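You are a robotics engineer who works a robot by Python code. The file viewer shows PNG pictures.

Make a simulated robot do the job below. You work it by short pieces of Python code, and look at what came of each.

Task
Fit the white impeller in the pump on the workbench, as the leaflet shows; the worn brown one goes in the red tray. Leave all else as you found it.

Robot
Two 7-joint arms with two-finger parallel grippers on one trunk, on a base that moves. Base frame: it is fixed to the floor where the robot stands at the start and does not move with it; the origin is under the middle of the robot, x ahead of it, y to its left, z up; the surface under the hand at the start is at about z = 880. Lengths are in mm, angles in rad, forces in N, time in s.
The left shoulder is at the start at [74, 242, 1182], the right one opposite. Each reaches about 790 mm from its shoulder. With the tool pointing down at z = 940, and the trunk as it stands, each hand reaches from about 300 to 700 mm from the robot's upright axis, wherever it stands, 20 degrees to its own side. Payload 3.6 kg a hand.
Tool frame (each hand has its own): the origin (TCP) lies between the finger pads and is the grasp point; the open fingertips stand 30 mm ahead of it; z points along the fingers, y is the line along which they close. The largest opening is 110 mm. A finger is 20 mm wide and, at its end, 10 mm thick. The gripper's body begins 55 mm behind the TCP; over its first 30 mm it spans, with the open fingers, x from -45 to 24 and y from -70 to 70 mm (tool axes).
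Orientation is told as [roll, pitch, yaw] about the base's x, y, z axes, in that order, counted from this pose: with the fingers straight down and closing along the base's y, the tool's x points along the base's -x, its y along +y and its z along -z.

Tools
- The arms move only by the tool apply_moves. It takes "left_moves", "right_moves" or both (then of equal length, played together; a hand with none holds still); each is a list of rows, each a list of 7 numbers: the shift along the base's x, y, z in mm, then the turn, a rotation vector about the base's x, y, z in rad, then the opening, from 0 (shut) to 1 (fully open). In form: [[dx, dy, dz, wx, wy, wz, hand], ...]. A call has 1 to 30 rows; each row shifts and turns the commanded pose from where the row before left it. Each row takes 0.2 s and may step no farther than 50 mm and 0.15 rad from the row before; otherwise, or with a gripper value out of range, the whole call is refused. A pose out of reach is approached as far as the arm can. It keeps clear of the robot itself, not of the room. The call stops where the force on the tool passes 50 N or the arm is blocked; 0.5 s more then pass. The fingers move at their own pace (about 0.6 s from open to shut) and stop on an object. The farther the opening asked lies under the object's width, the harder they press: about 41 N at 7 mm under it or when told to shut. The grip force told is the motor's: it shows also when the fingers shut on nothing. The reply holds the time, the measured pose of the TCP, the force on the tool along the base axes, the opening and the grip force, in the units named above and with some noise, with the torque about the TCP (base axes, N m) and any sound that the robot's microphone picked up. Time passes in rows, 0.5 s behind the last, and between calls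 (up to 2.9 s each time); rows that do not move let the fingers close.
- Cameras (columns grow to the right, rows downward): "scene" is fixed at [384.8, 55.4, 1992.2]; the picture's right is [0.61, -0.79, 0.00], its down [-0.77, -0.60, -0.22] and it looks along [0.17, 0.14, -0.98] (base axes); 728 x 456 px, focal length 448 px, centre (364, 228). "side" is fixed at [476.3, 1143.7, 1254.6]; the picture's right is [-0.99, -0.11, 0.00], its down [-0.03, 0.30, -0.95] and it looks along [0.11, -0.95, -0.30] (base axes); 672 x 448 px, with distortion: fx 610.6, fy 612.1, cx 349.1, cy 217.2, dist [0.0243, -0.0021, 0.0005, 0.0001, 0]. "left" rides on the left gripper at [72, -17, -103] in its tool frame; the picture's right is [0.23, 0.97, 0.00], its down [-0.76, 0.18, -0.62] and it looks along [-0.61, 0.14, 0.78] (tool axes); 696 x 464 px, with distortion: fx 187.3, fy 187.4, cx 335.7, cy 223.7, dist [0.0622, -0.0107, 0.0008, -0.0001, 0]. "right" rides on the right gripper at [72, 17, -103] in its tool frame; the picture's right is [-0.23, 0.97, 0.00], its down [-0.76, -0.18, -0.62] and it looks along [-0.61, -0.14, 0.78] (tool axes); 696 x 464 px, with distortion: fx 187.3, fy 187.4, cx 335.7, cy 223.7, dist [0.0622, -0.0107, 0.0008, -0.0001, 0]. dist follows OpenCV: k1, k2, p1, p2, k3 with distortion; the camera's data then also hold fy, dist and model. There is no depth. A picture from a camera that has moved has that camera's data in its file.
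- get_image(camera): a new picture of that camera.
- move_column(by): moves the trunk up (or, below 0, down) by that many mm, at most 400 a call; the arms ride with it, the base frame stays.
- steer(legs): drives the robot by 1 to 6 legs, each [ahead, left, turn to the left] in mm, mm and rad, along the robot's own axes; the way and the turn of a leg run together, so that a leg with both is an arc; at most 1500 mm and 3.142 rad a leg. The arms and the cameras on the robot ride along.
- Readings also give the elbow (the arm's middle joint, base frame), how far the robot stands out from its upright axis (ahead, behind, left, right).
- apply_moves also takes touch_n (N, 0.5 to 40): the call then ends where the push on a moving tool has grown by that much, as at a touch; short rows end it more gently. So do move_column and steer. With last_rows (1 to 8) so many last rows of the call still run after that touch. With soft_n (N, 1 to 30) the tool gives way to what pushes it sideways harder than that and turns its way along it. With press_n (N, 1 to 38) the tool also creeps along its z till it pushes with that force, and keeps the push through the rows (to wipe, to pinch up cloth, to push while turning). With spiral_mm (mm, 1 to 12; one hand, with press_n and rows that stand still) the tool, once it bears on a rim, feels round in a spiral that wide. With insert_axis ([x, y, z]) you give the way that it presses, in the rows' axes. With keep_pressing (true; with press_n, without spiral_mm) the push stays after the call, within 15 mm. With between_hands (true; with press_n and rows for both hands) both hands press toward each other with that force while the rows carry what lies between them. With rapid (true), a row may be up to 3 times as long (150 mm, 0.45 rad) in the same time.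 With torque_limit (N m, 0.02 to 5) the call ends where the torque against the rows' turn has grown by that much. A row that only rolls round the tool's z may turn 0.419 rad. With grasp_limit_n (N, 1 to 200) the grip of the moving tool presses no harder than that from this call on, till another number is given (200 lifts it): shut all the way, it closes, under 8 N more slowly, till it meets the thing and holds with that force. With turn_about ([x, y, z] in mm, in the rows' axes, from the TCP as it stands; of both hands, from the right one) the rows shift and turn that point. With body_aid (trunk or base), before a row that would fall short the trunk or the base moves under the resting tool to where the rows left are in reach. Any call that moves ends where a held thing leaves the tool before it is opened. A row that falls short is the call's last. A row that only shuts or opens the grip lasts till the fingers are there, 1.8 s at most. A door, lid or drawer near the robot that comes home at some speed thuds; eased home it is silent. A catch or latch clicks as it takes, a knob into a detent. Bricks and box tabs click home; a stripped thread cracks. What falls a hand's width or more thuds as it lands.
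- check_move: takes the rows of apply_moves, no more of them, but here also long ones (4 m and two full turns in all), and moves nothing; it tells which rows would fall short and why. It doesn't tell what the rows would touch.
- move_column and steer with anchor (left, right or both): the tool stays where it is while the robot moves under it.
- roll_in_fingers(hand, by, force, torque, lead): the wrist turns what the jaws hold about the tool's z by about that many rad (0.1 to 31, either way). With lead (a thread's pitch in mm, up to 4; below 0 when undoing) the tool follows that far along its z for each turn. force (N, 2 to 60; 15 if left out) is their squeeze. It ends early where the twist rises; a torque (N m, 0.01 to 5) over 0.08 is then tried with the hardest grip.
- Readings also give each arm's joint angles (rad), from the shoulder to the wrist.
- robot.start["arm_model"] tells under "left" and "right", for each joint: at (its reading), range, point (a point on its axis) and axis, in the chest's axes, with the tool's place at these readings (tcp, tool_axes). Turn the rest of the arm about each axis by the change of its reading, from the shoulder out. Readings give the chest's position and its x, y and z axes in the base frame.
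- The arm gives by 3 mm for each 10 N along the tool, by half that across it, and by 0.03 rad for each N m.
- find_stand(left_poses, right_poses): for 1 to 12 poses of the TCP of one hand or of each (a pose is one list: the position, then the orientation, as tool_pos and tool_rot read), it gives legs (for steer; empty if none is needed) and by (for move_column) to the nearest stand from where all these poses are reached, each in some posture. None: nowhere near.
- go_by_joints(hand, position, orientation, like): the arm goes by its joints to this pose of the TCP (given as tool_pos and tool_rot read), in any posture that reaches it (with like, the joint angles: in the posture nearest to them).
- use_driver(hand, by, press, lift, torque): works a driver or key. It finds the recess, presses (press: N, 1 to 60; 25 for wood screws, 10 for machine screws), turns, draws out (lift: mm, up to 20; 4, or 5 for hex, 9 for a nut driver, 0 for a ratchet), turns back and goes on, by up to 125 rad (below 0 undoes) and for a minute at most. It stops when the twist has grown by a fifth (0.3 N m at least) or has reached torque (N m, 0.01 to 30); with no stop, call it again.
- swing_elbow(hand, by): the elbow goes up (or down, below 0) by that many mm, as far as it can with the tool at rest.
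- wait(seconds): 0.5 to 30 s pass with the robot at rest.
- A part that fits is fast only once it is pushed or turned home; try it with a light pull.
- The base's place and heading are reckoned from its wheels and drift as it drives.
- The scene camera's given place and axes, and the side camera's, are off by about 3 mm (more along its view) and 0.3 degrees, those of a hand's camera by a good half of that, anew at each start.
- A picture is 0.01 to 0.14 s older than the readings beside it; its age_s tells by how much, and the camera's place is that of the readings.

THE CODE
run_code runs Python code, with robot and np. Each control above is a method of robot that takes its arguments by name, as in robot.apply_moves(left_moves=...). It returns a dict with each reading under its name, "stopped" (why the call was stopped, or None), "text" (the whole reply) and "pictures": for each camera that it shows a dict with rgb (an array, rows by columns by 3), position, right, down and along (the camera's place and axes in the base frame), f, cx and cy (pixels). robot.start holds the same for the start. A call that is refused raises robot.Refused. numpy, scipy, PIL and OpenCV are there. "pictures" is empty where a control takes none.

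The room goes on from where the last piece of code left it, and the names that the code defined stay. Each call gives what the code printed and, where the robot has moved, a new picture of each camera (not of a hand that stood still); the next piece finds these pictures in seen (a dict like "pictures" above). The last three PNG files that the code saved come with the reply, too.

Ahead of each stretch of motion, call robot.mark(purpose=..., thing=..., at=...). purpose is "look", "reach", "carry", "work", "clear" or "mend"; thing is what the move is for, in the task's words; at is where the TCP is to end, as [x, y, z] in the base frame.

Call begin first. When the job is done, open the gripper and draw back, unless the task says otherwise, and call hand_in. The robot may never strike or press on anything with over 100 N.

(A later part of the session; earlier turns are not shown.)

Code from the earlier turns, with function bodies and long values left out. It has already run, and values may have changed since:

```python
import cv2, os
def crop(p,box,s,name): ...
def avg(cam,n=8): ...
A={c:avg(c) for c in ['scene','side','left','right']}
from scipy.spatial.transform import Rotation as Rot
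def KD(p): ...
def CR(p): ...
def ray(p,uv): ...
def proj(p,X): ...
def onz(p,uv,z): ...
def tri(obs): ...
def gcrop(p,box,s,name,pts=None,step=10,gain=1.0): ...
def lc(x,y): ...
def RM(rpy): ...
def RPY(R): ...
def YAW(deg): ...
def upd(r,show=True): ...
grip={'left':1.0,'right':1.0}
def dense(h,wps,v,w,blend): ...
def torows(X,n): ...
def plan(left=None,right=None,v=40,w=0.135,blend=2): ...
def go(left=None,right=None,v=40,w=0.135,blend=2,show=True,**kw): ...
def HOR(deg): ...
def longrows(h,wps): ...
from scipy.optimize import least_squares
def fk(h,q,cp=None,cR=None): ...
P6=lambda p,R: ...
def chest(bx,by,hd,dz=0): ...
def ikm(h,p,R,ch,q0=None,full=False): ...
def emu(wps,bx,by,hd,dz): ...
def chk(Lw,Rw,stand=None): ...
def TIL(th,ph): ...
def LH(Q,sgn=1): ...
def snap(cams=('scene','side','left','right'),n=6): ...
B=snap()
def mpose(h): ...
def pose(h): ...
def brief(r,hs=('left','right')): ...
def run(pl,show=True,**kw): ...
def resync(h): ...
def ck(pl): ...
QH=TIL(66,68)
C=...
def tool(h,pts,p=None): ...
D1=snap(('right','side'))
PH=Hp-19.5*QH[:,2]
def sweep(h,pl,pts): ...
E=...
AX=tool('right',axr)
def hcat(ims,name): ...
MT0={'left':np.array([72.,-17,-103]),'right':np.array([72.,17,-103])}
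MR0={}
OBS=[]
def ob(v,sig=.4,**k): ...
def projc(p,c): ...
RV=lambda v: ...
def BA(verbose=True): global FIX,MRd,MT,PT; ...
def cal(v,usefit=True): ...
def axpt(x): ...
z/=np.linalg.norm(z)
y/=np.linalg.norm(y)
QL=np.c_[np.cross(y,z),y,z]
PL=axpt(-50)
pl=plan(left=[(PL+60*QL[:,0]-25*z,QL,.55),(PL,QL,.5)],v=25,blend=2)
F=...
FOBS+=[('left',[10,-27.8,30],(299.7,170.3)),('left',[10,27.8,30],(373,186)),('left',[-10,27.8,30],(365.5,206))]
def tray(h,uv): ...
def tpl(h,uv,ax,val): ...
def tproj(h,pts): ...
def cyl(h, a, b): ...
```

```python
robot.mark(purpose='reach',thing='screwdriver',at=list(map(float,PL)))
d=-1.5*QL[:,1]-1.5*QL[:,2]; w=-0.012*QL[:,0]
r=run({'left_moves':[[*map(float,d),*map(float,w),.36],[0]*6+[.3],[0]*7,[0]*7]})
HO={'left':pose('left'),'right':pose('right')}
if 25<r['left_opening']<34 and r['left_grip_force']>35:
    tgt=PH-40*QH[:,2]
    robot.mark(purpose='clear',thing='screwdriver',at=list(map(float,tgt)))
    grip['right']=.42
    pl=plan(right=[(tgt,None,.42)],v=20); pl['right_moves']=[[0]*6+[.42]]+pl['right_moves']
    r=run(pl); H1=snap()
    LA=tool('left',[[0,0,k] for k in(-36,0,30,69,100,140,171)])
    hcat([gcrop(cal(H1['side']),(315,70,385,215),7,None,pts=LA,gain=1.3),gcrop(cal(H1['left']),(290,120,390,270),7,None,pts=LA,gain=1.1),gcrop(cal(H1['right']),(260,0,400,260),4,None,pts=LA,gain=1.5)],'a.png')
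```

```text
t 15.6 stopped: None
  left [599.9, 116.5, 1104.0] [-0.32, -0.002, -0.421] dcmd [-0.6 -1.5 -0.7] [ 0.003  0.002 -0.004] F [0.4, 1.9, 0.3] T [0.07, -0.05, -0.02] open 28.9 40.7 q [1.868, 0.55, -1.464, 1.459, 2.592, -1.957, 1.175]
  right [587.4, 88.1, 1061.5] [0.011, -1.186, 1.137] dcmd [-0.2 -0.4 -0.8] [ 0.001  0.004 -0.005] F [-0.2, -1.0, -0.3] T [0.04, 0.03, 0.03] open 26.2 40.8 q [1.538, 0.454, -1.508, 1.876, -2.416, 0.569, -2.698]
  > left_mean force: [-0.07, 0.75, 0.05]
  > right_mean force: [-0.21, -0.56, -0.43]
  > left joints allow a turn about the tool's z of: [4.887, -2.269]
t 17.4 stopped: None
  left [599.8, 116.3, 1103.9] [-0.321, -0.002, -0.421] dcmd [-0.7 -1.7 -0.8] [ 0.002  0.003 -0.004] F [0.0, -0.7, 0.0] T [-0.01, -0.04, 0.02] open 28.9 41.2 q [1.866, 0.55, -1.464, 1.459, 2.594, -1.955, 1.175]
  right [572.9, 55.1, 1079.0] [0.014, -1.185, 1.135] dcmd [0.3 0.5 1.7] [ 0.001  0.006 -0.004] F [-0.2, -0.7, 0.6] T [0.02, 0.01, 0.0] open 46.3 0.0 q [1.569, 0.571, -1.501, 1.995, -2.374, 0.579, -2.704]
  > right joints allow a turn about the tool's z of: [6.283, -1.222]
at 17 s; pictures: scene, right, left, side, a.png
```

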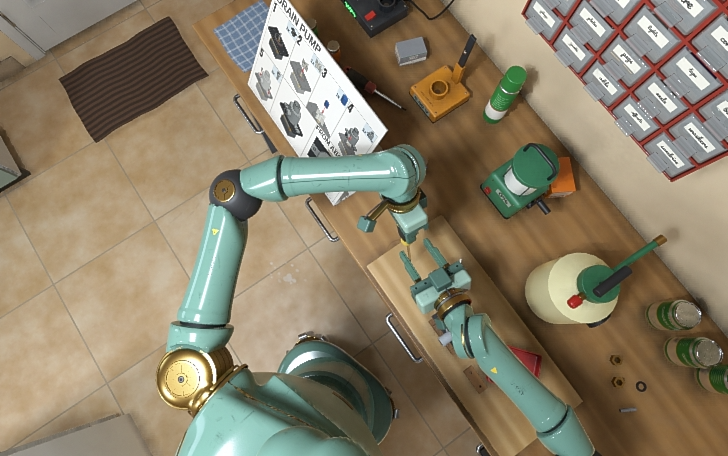

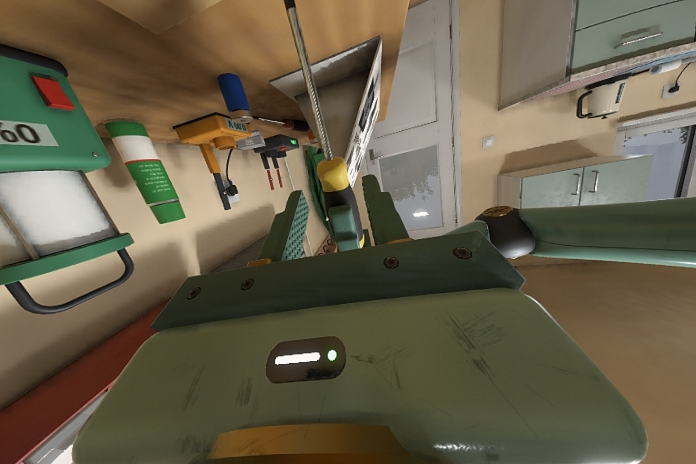

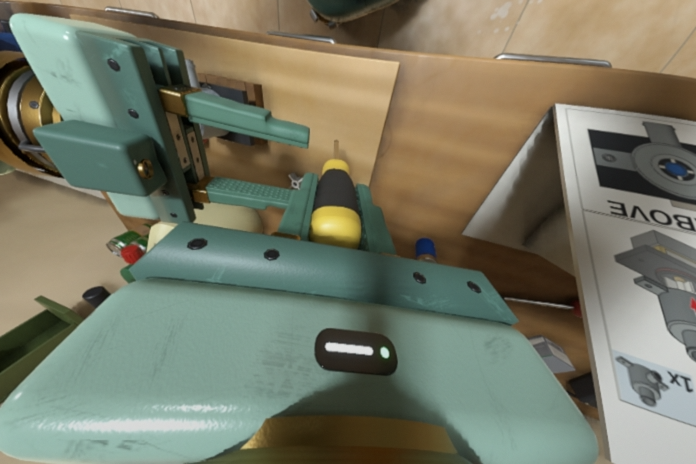

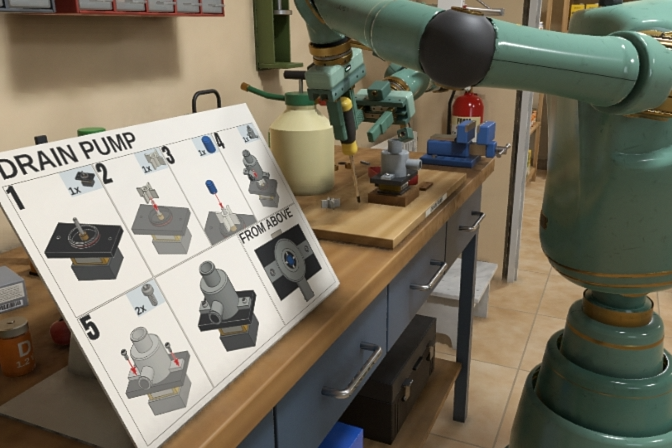

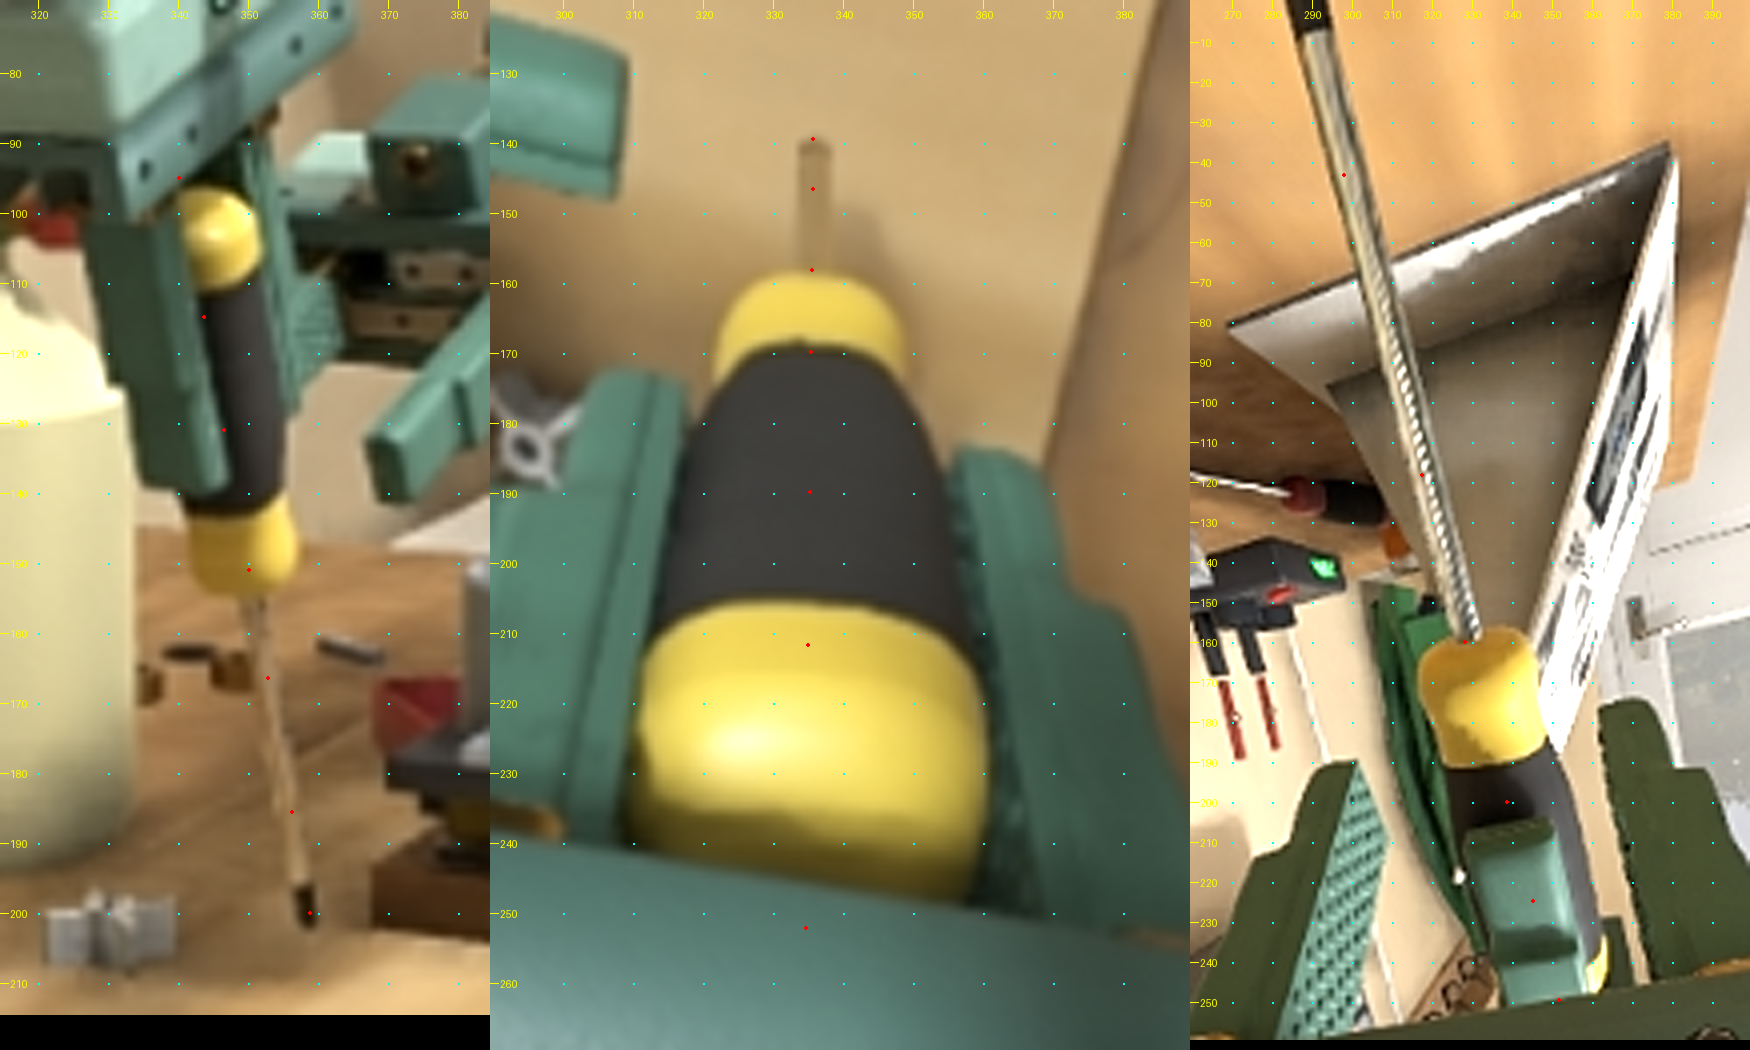

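```python
TIP=np.array([0,0,173.])
print(PT['scrL'],PT['scrR'])
tl=PT['scrL']+[0,0,173+12]
RW=([505,-345,1035],YAW(-22))
pl=plan(left=[(pose('left')[0]+[0,15,25],None,0),([585,110,1160],YAW(-20),0),(tl+[0,10,20],YAW(-17),0),(tl,None,0)],right=[([555,-60,1120],TIL(40,45),.3),([520,-250,1100],TIL(-10,10),.2),(*RW,.2)],blend=3)
print(sweep('right',pl,[[0,0,30],[72,17,-103]]),sweep('left',pl,[TIP]))
if ck(pl):
    robot.mark(purpose='carry',thing='screwdriver',at=list(map(float,tl)))
    r=run(pl); I1=snap()
```

```text
[534.66166812 -65.39323465 961.33318105] [ 508.0171957  -149.69433755  962.25188708]
[[ 584   76 1067  505  -54 1052]
 [ 583   63 1071  497  -63 1062]
 [ 581   41 1076  486  -78 1078]
 [ 578   14 1083  473  -95 1098]
 [ 575  -13 1090  461 -110 1118]
 [ 572  -40 1094  451 -123 1134]
 [ 568  -66 1095  442 -135 1146]
 [ 563  -91 1092  435 -147 1154]
 [ 558 -117 1088  430 -157 1161]
 [ 552 -142 1085  427 -168 1167]
 [ 546 -167 1081  426 -179 1173]
 [ 540 -192 1078  427 -190 1179]
 [ 534 -217 1074  429 -201 1184]
 [ 528 -243 1068  433 -216 1183]
 [ 521 -271 1055  436 -236 1176]
 [ 515 -300 1036  440 -261 1163]
 [ 509 -325 1019  442 -284 1149]
 [ 506 -340 1009  444 -297 1141]
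 [ 505 -345 1005  445 -302 1138]] [[579  69 943]
 [579  72 948]
 [580  76 953]
 [580  82 960]
 [581  89 967]
 [582  95 974]
 [582  96 979]
 [580  91 983]
 [576  81 986]
 [571  65 988]
 [565  43 990]
 [558  21 990]
 [551  -1 991]
 [545 -22 990]
 [541 -39 986]
 [537 -52 983]
 [535 -60 979]
 [535 -64 975]
 [535 -65 973]]
19 every row is in reach
t 21.6 stopped: None
  left [533.9, -67.7, 1146.0] [0.001, 0.003, -0.298] dcmd [-0.8 -2.3 -0.3] [ 0.002  0.003 -0.001] F [-0.2, -1.0, -0.2] T [-0.03, -0.01, 0.02] open 28.9 40.9 q [2.154, -0.026, -1.637, 1.295, 2.662, -1.981, 1.672]
  right [505.0, -345.6, 1035.5] [0.004, 0.007, -0.386] dcmd [-0.  -0.6  0.5] [ 0.006  0.005 -0.002] F [0.0, -0.2, 0.0] T [0.01, 0.0, -0.02] open 22.3 0.1 q [2.042, 1.229, -1.799, 2.014, -2.068, 1.943, -2.615]
  > left joints allow a turn about the tool's z of: [5.411, -1.571]
  > right joints allow a turn about the tool's z of: [5.76, -0.349]
at 22 s; pictures: scene, right, left, side
```

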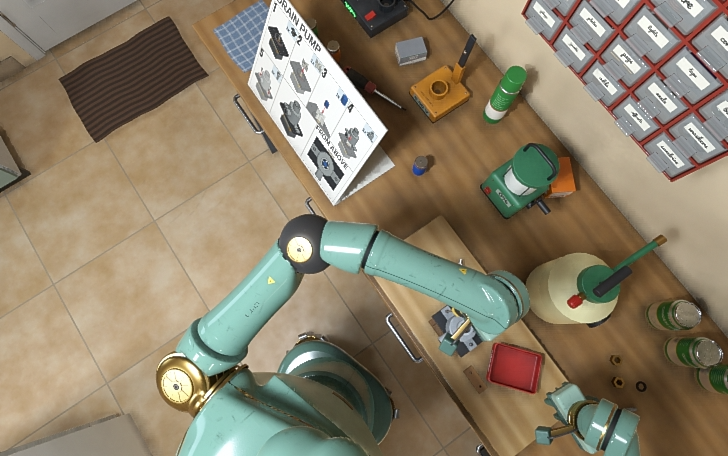

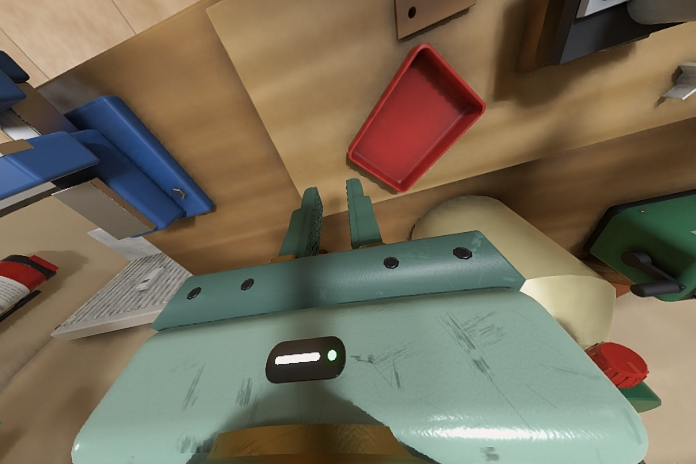

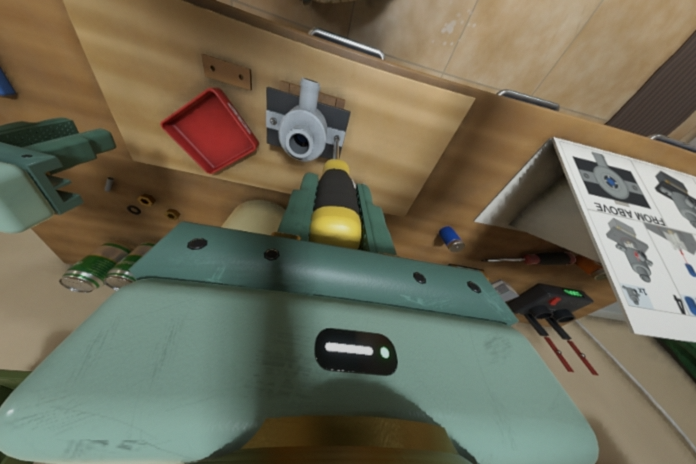

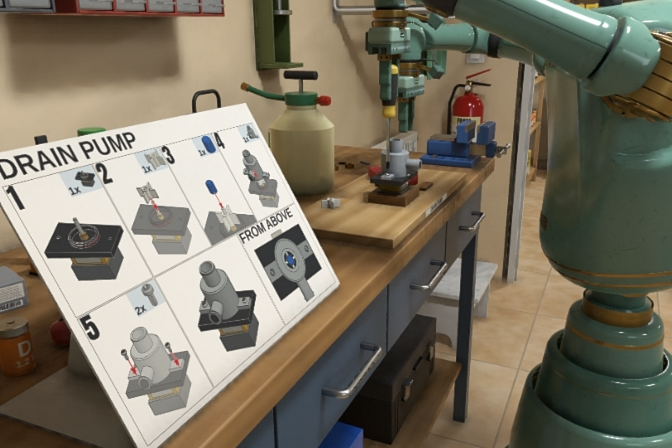

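```python
kp=[PT[k] for k in('scrL','scrR','pFL','pFR','pBL','eLF','eLB','eRF','eRB','holeL','holeR')]
gcrop(cal(I1['left']),(255,75,360,170),12,'a.png',pts=np.r_[kp,tool('left',TIP)],gain=1.3)
gcrop(cal(I1['side']),(365,130,425,190),16,'b.png',pts=np.r_[kp,tool('left',TIP)],gain=1.3)
gcrop(cal(I1['left']),(195,45,490,125),5,'c.png',gain=1.3)
```

```text
at 22 s; pictures: a.png, b.png, c.png
```

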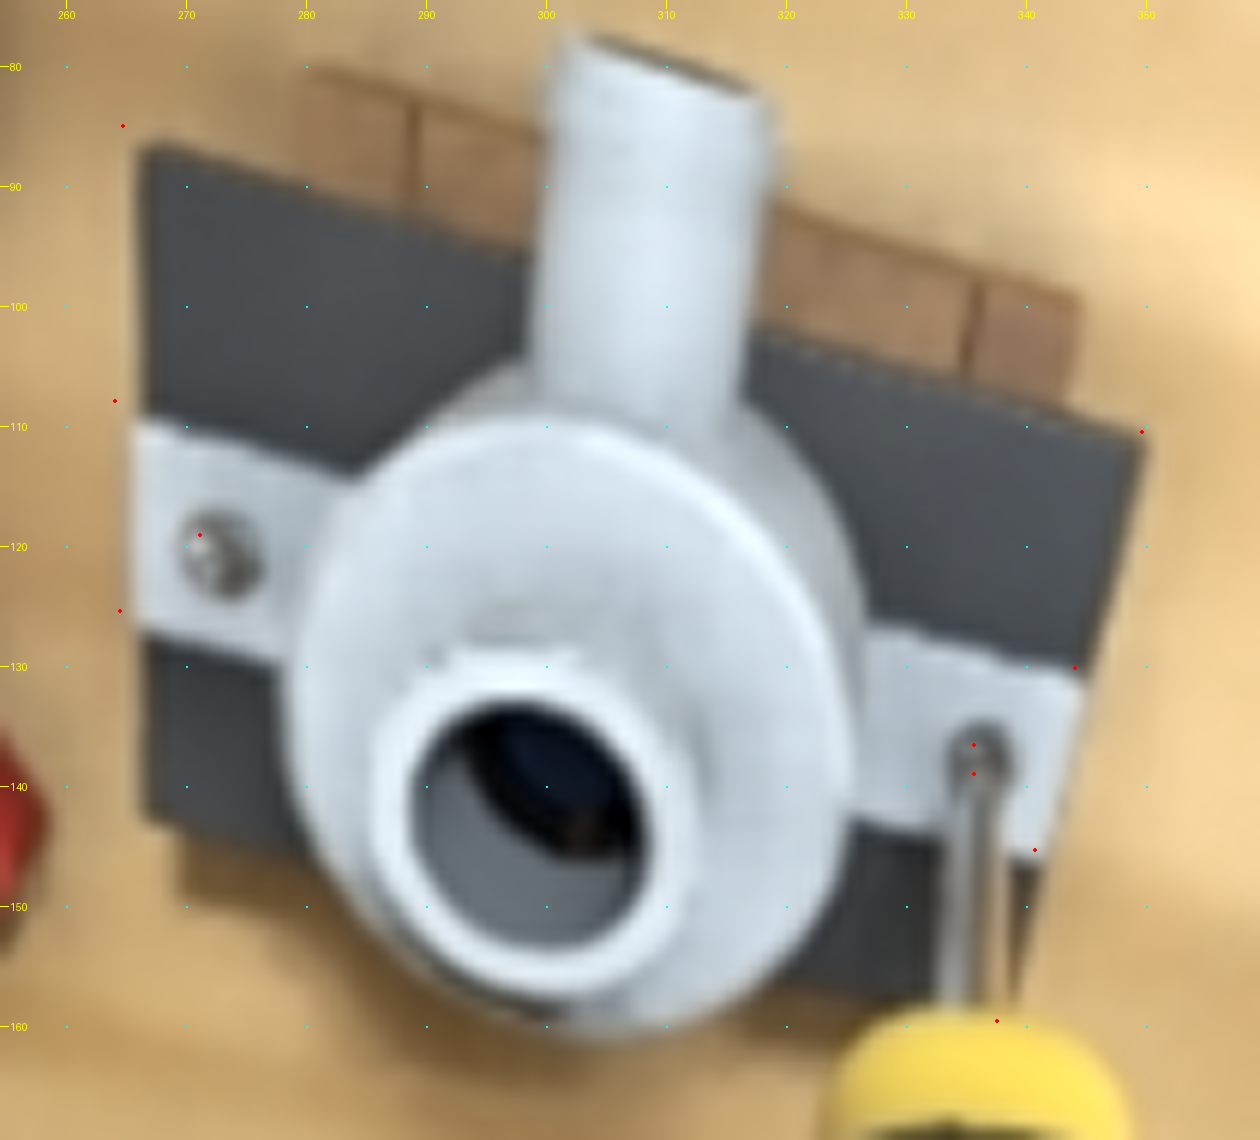

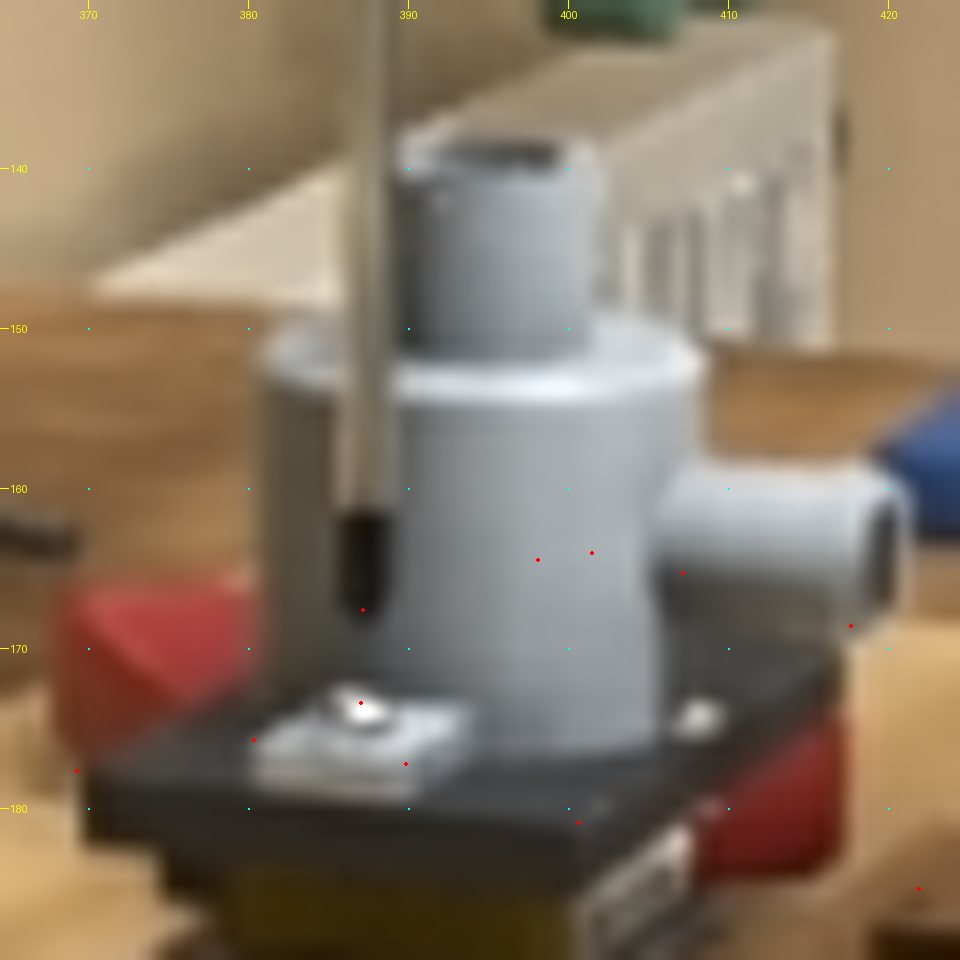

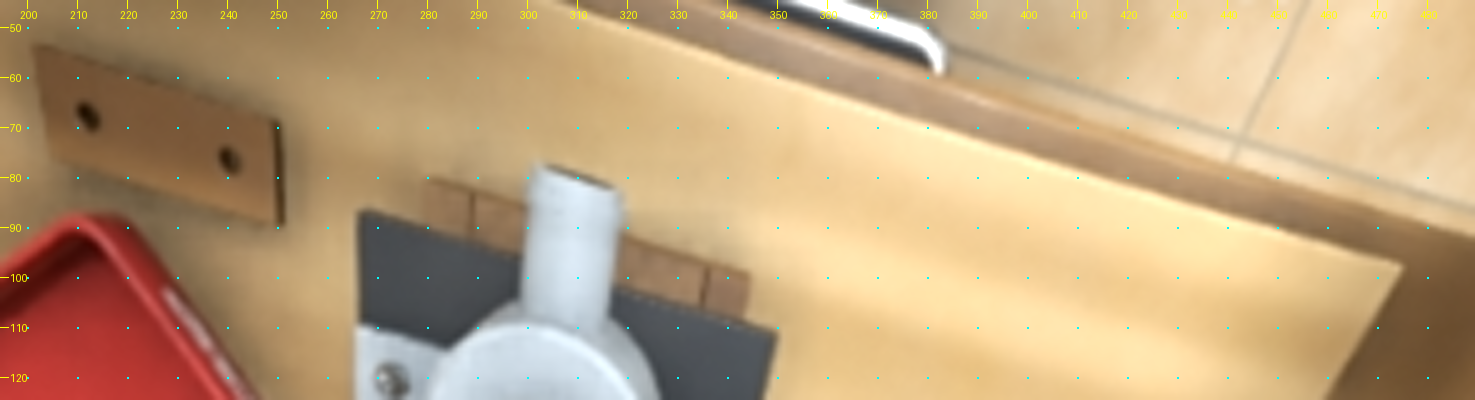

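```python
ob(I1['left'],scrR=(272.6,121),scrL=(336,138),pFL=(350.4,110.8),pFR=(265.9,86.4),pBR=(266.2,142.8),eLF=(345,131),eLB=(341.4,146.3),eRF=(265.3,109.5),eRB=(265.5,127),holeL=(240.3,76.5),holeR=(212.2,67.8),corner=(475.3,97.4))
ob(B['right'],pBR=(380.3,149.8))
tl=pose('left')[0]+[.4,.7,-5]
robot.mark(purpose='work',thing='left screw of the pump',at=list(map(float,tl)))
r=go(left=[(tl,None,0)],v=5,blend=1,show=False)
r=upd(robot.use_driver(hand='left',by=-25,press=10,lift=4))
def snap(cams=('scene','side','left','right'),n=6):
    o={}
    for c in cams:
        o[c]=avg(c,n); o[c]['cam']=c; o[c]['tcp']={h:pose(h) for h in('left','right')}
    return o
resync('left'); J1=snap()
hcat([gcrop(I1['side'],(372,150,402,185),20,None,gain=1.3),gcrop(J1['side'],(372,150,402,185),20,None,gain=1.3),gcrop(J1['left'],(315,115,355,160),15,None,gain=1.3)],'a.png')
```

```text
time: 85.2
left_tool_pos: [533.0, -65.9, 1140.6]
left_tool_rot: [0.002, -0.004, 0.515]
left_ft_force: [-0.1, -0.2, -0.8]
left_torque: [0.0, 0.01, -0.01]
left_opening: 28.9
left_grip_force: 41.2
left_joint angles: [2.416, -0.093, -2.019, 1.312, 2.875, -1.628, 2.15]
left_elbow: [396.7, 184.8, 1369.9]
right_tool_pos: [504.8, -345.4, 1035.7]
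right_tool_rot: [0.003, 0.005, -0.384]
right_ft_force: [-0.8, -0.1, 0.1]
right_torque: [-0.05, 0.0, -0.05]
right_opening: 22.3
right_grip_force: 0.0
right_joint angles: [2.04, 1.229, -1.799, 2.016, -2.07, 1.941, -2.613]
right_elbow: [278.7, -527.4, 1215.3]
trunk travel left (down, up): [-298.0, 465.0]
robot x, y, heading: [75.8, 2.0, -0.007]
stands out: [509.0, 301.0, 300.0, 596.0]
chest position: [133.3, 0.1, 1185.0]
chest axes: [[0.9887, -0.0014, -0.1497], [0.0014, 1.0, 0.0002], [0.1497, -0.0004, 0.9887]]
turned: -20.036
at 85 s; pictures: scene, left, side, a.png
```

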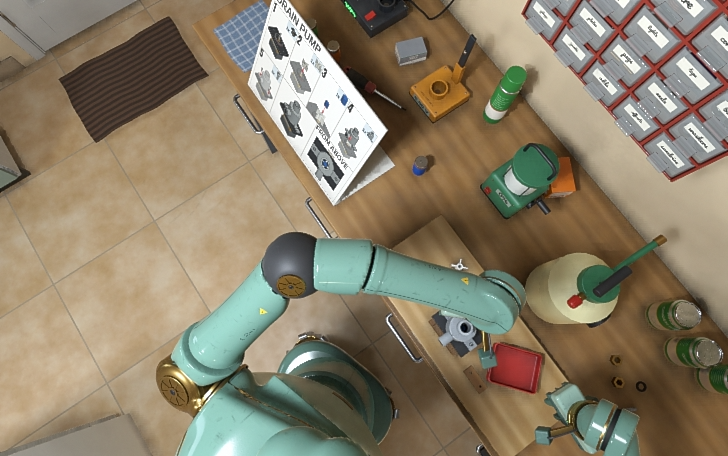

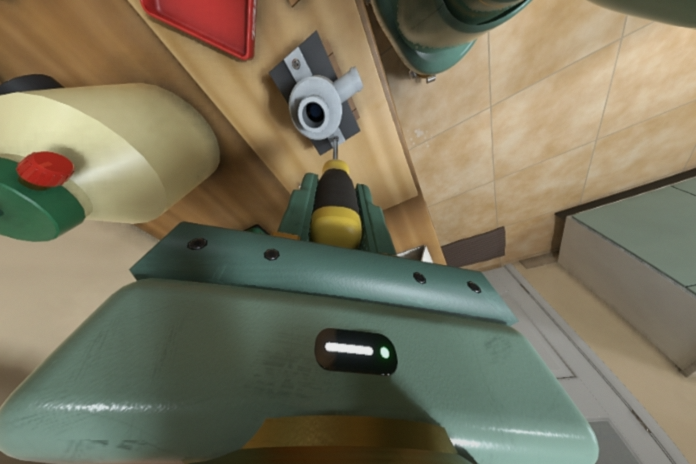

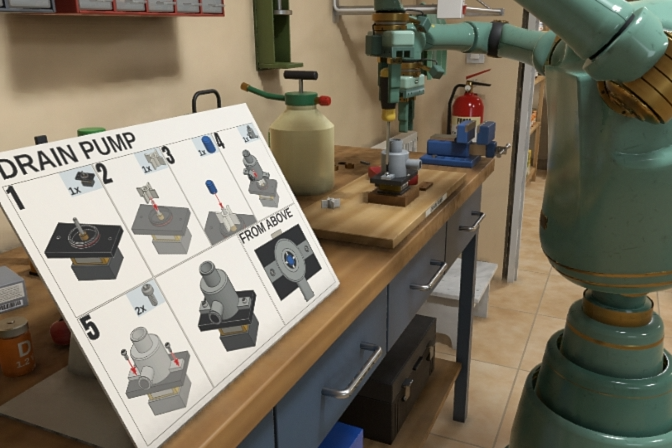

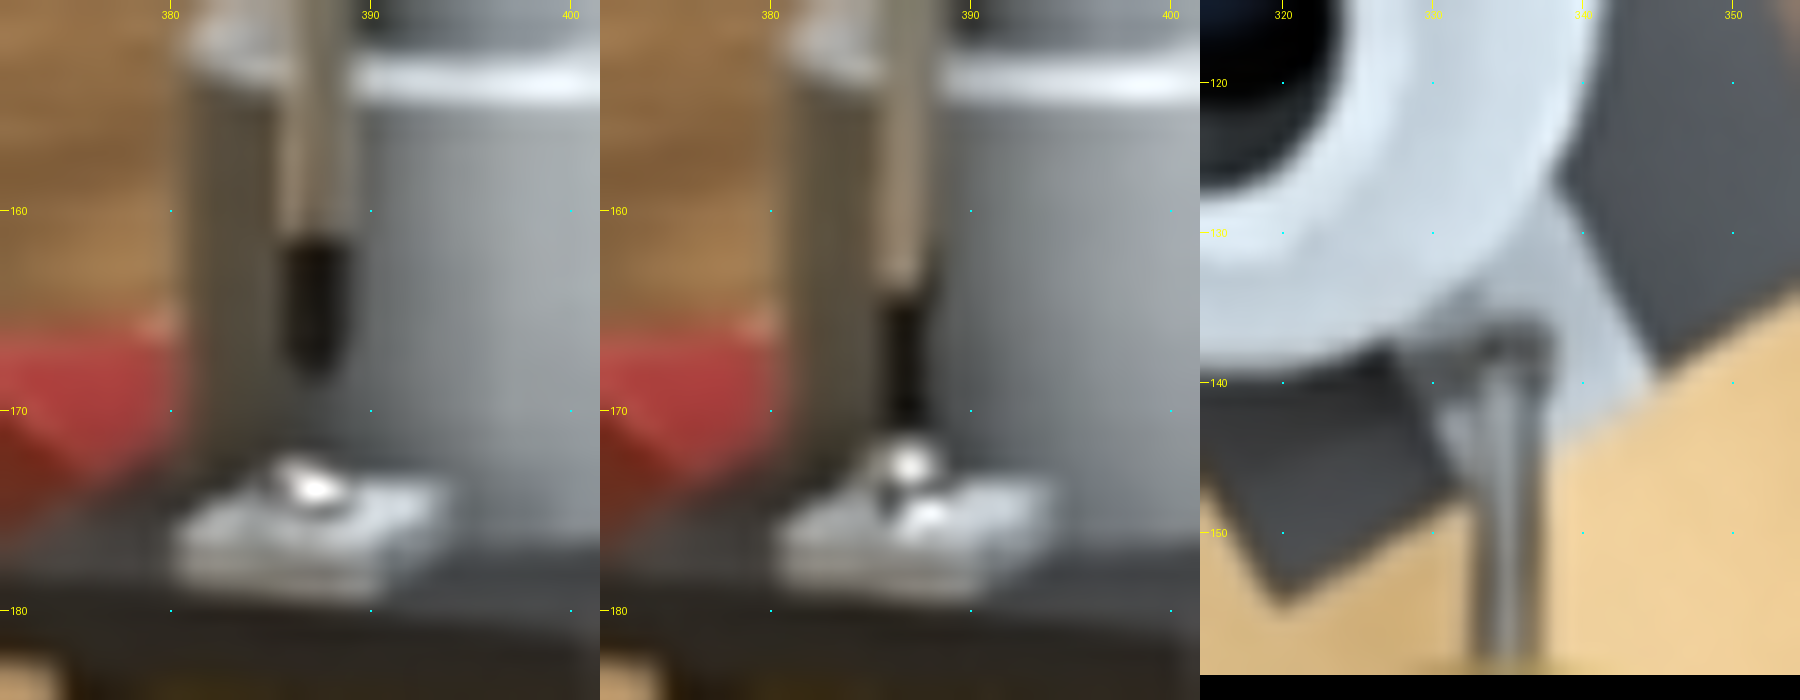

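```python
robot.mark(purpose='work',thing='left screw of the pump',at=list(map(float,pose('left')[0]+[0,0,3])))
r=run({'left_moves':[[0,0,3,0,0,0,0]]},show=False)
r=upd(robot.use_driver(hand='left',by=-20,press=10,lift=4),False); resync('left'); brief(r,['left'])
J2=snap()
hcat([gcrop(v['side'],(377,158,397,183),20,None,gain=1.3) for v in(I1,J1,J2)]+[gcrop(J2['left'],(315,115,355,160),12,None,gain=1.3)],'a.png')
```

```text
t 138.5 stopped: None
  left [534.1, -64.7, 1141.8] [0.003, -0.002, 0.769] dcmd [0. 0. 0.] [0. 0. 0.] F [0.1, 1.0, -1.5] T [0.01, 0.01, -0.02] open 28.9 40.7 q [2.419, -0.089, -2.016, 1.312, 2.88, -1.634, 2.405]
  > turned: -3.334
at 139 s; pictures: scene, left, side, a.png
```

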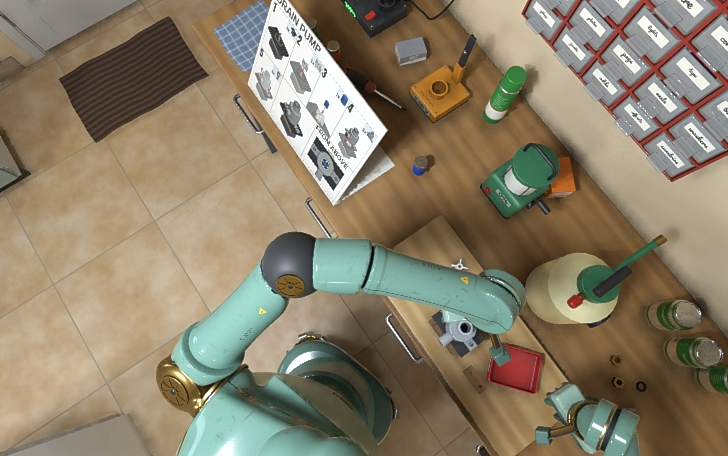

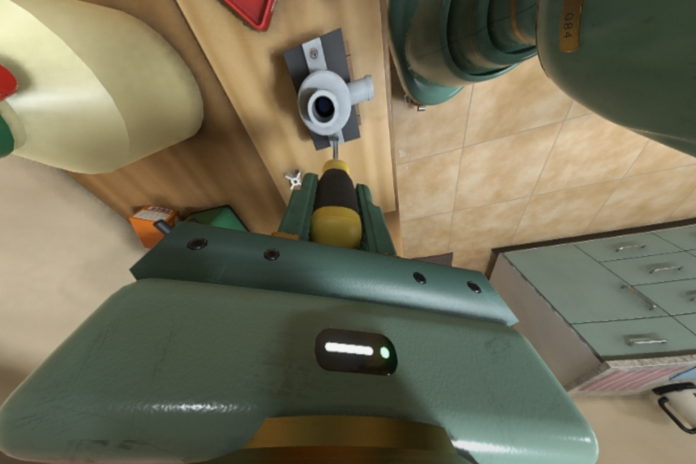

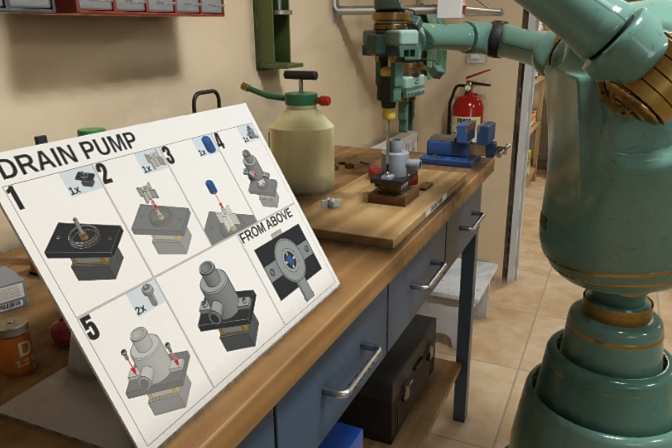

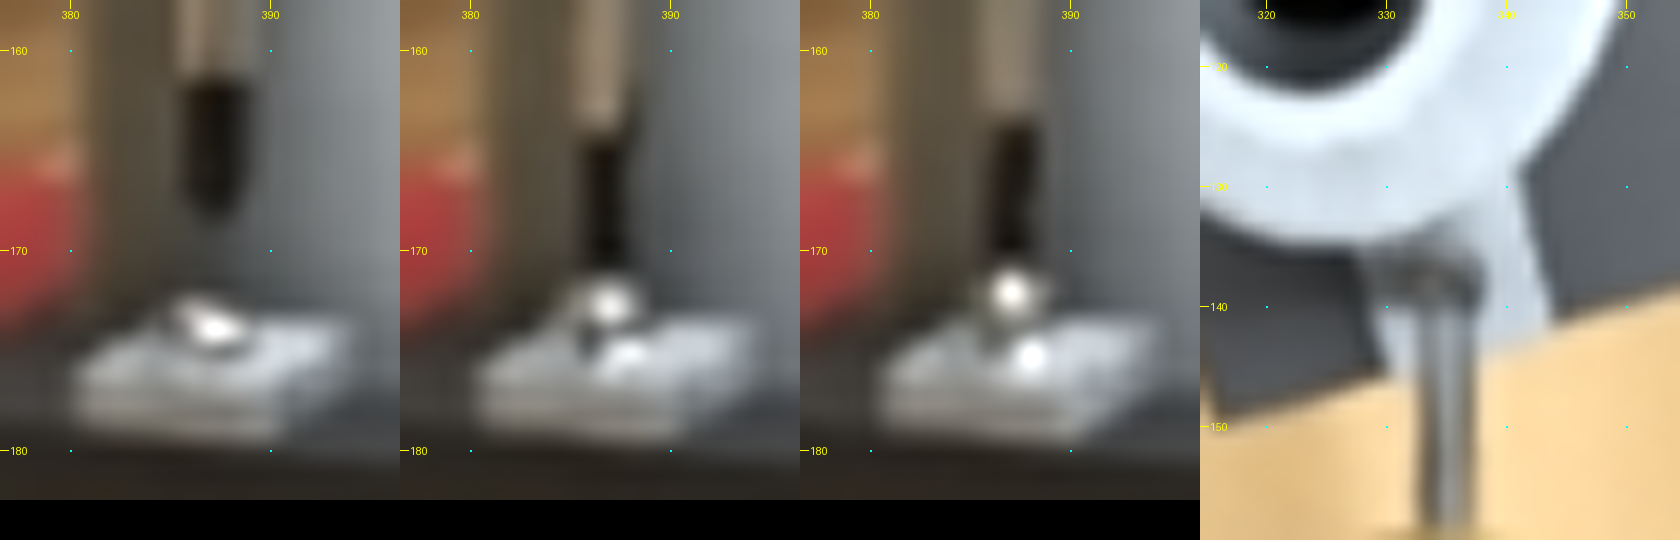

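```python
print(r['text']); print(r.keys())
def blob(v,u,vv,rad=2):
    g=v['fl'].mean(2); g=cv2.resize(g[vv-4:vv+5,u-4:u+5],None,fx=20,fy=20,interpolation=cv2.INTER_CUBIC); g=g[50:130,50:130]
    i,j=np.unravel_index(g.argmax(),g.shape); return round(u-4+(j+50.5)/20-.5,2),round(vv-4+(i+50.5)/20-.5,2)
print(blob(I1['side'],387,174),blob(J1['side'],387,173),blob(J2['side'],387,172))
for v in(I1,J1,J2): print(v['side']['fl'].mean(2)[160:178,387].round())
print(J1['left']['position'],J2['left']['position'],I1['left']['position'])
```

```text
time: 138.5
left_tool_pos: [534.1, -64.7, 1141.8]
left_tool_rot: [0.003, -0.002, 0.769]
left_ft_force: [0.1, 1.0, -1.5]
left_torque: [0.01, 0.01, -0.02]
left_opening: 28.9
left_grip_force: 40.7
left_joint angles: [2.419, -0.089, -2.016, 1.312, 2.88, -1.634, 2.405]
left_elbow: [398.1, 185.8, 1367.6]
right_tool_pos: [504.6, -345.4, 1035.7]
right_tool_rot: [0.003, 0.005, -0.384]
right_ft_force: [0.7, 0.0, -0.1]
right_torque: [0.0, -0.03, 0.0]
right_opening: 22.3
right_grip_force: 0.0
right_joint angles: [2.044, 1.229, -1.799, 2.016, -2.07, 1.943, -2.615]
right_elbow: [277.2, -525.2, 1216.4]
trunk travel left (down, up): [-297.0, 466.0]
robot x, y, heading: [75.8, 2.0, -0.007]
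stands out: [511.0, 301.0, 299.0, 596.0]
chest position: [133.2, 0.4, 1183.4]
chest axes: [[0.9886, -0.0014, -0.1504], [0.0014, 1.0, 0.0003], [0.1504, -0.0005, 0.9886]]
turned: -3.334
dict_keys(['stopped', 'text', 'time', 'left_tool_pos', 'left_tool_rot', 'left_ft_force', 'left_torque', 'left_opening', 'left_grip_force', 'left_joint angles', 'left_elbow', 'right_tool_pos', 'right_tool_rot', 'right_ft_force', 'right_torque', 'right_opening', 'right_grip_force', 'right_joint angles', 'right_elbow', 'trunk travel left (down, up)', 'robot x, y, heading', 'stands out', 'chest position', 'chest axes', 'turned', 'pictures'])
(np.float64(387.28), np.float64(173.98)) (np.float64(388.08), np.float64(174.98)) (np.float64(387.08), np.float64(172.12))
[ 74.  59.  22.  17.  18.  20.  23.  20.  31.  48.  52.  49.  54. 125.
 201. 111. 131. 118.]
[ 98.  96.  97.  96.  62.  23.  18.  19.  18.  18.  14.  43. 132. 185.
 103. 149. 165. 120.]
[ 95.  96.  96.  80.  38.  22.  21.  20.  22.  18.  23.  91. 200. 139.
  90. 125. 154. 125.]
[ 478.4 -116.4 1243.2] [ 494.2 -126.7 1244.4] [ 459.7  -63.  1249.4]
at 139 s; pictures: none, as the robot has not moved
```

```python
BA(False); print({k:PT[k].round(1) for k in PT},MT)
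p0,Rl=pose('left'); print('tip now',tool('left',TIP))
dS=PT['scrR']-PT['scrL']; dS[2]=0; print(dS,np.linalg.norm(dS))
tipL=tool('left',TIP)[0]
tr=np.r_[(tipL+dS)[:2],1142.]
n=np.array([.955,-.296,0]); c=(tr+np.r_[tipL[:2],1142.])/2; u=dS/np.linalg.norm(dS)
pl=plan(left=[(p0+[0,0,10],None,0),(c-u*42+n*30+[0,0,12],YAW(30),0),(c+n*50+[0,0,12],YAW(10),0),(c+u*42+n*30+[0,0,10],YAW(-10),0),(tr+[0,0,3],YAW(-25),0),(tr,None,0)],v=20,w=.13,blend=2)
sw=sweep('left',pl,[TIP]); print(sw,np.linalg.norm(sw[:,:2]-c[:2],axis=1).round())
if ck(pl):
    robot.mark(purpose='carry',thing='screwdriver',at=list(map(float,tr)))
    r=run(pl); K1=snap()
    kp=[PT[k] for k in('scrL','scrR','pFL','pFR','pBL','pBR','eLF','eLB','eRF','eRB','holeL','holeR')]
    gcrop(cal(K1['left']),(305,90,410,175),12,'a.png',pts=np.r_[kp,tool('left',TIP)],gain=1.3)
```

```text
{'corner': array([513.1, 147. , 896.4]), 'eLB': array([548. , -58.8, 958.1]), 'eLF': array([528.5, -53. , 956.9]), 'eRB': array([ 516. , -162.2,  958.7]), 'eRF': array([ 496.2, -156.2,  958.7]), 'holeL': array([ 462.8, -195.8,  905.2]), 'holeR': array([ 452.2, -230. ,  904.9]), 'imp': array([647.2, -32.7, 915.3]), 'nFLb': array([497.9, -48.8, 898.5]), 'pBL': array([570.8, -64.8, 952. ]), 'pBR': array([ 537.9, -170. ,  952.7]), 'pFL': array([506.3, -44.5, 951.8]), 'pFR': array([ 473.4, -149.4,  953.5]), 'scrL': array([534.9, -65.5, 961.6]), 'scrR': array([ 508.5, -149.5,  962.5]), 'tip': array([512.3, 108.3, 904. ]), 'top': array([ 522. , -107. , 1024.7])} {'left': array([  69.87484614,  -15.48192122, -101.96725263]), 'right': array([  71.6140563 ,   19.14853526, -100.11679606])}
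tip now [[533.98771567 -64.08643078 968.8011245 ]]
[-26.3198981  -84.05051068   0.        ] 88.0751121572383
[[ 535  -64  973]
 [ 542  -67  978]
 [ 555  -74  980]
 [ 563  -86  981]
 [ 566 -102  981]
 [ 565 -118  981]
 [ 558 -132  980]
 [ 546 -145  980]
 [ 534 -152  978]
 [ 520 -151  975]
 [ 510 -149  971]
 [ 508 -148  969]] [44. 44. 47. 47. 45. 46. 45. 46. 48. 45. 44. 44.]
12 every row is in reach
t 141.5 stopped: None
  left [507.4, -148.2, 1139.8] [0.001, 0.004, -0.434] dcmd [-0.3 -0.1 -2.2] [0.003 0.003 0.002] F [-1.2, 0.7, -0.3] T [-0.03, 0.02, 0.0] open 28.9 41.5 q [2.019, -0.293, -1.422, 1.054, 2.573, -2.201, 1.737]
  right [504.7, -345.5, 1035.5] [0.003, 0.005, -0.384] dcmd [-0.3 -0.5  0.5] [ 0.005  0.004 -0.   ] F [0.0, -0.2, -0.4] T [0.0, 0.01, -0.02] open 22.3 0.1 q [2.046, 1.229, -1.801, 2.016, -2.07, 1.943, -2.613]
  > left joints allow a turn about the tool's z of: [5.236, -1.571]
at 141 s; pictures: scene, left, side, a.png
```

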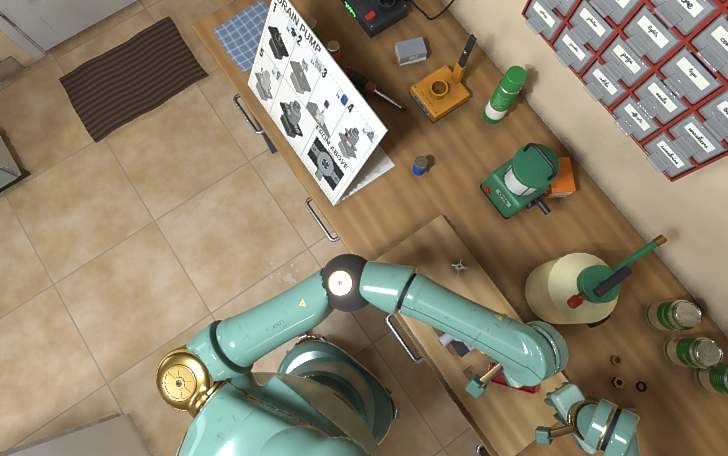

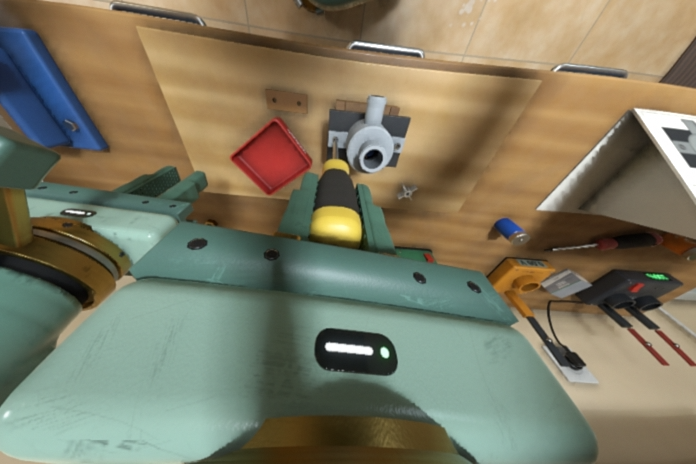

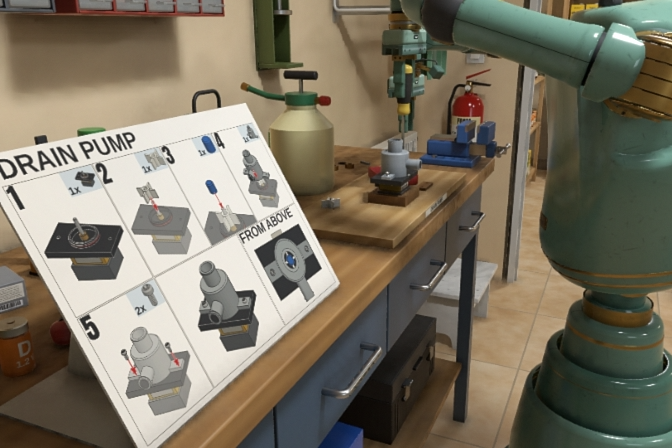

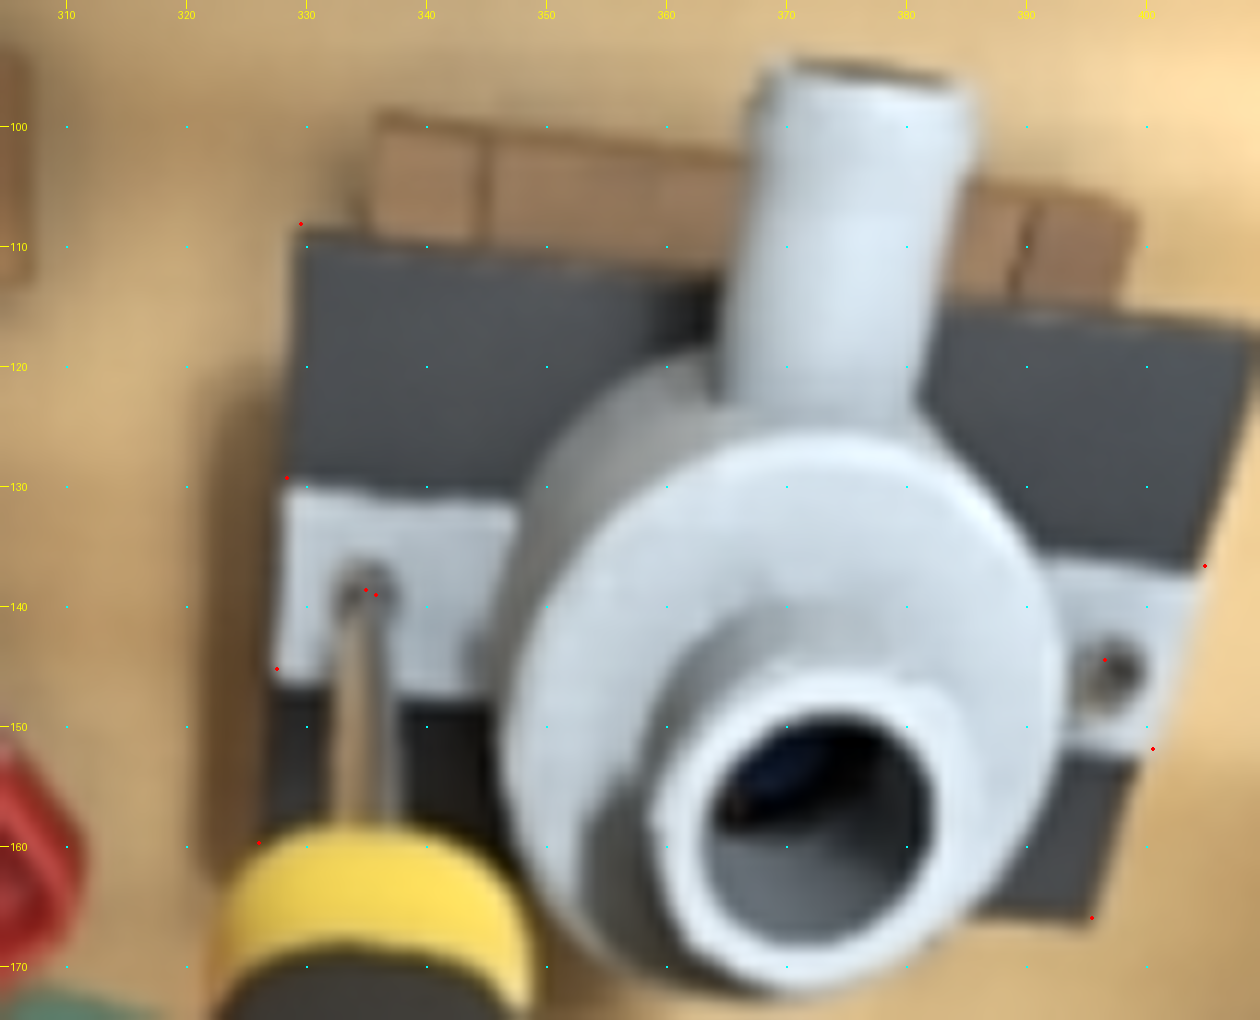

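```python
tr=pose('left')[0]+[1.1,-.5,.5]
robot.mark(purpose='work',thing='right screw of the pump',at=list(map(float,tr)))
r=run({'left_moves':[[1.1,-.5,.5,0,0,0,0]]},show=False)
r=upd(robot.use_driver(hand='left',by=-40,press=10,lift=4),False); resync('left'); brief(r,['left'])
K2=snap()
hcat([gcrop(v['left'],(305,110,365,170),12,None,gain=1.3) for v in(K1,K2)],'a.png')
print(tool('left',TIP),K1['left']['position'],K2['left']['position'])
```

```text
t 205.7 stopped: None
  left [506.9, -147.9, 1140.9] [-0.002, -0.001, 0.537] dcmd [0. 0. 0.] [0. 0. 0.] F [-0.2, -0.3, -1.0] T [-0.03, 0.01, -0.01] open 28.9 40.5 q [2.337, -0.316, -1.887, 1.061, 2.878, -1.766, 2.325]
  > turned: -8.954
[[ 507.22564928 -148.10879956  967.9004325 ]] [ 434.9 -133.8 1243.9] [ 453.4 -199.5 1242.5]
at 206 s; pictures: scene, left, side, a.png
```

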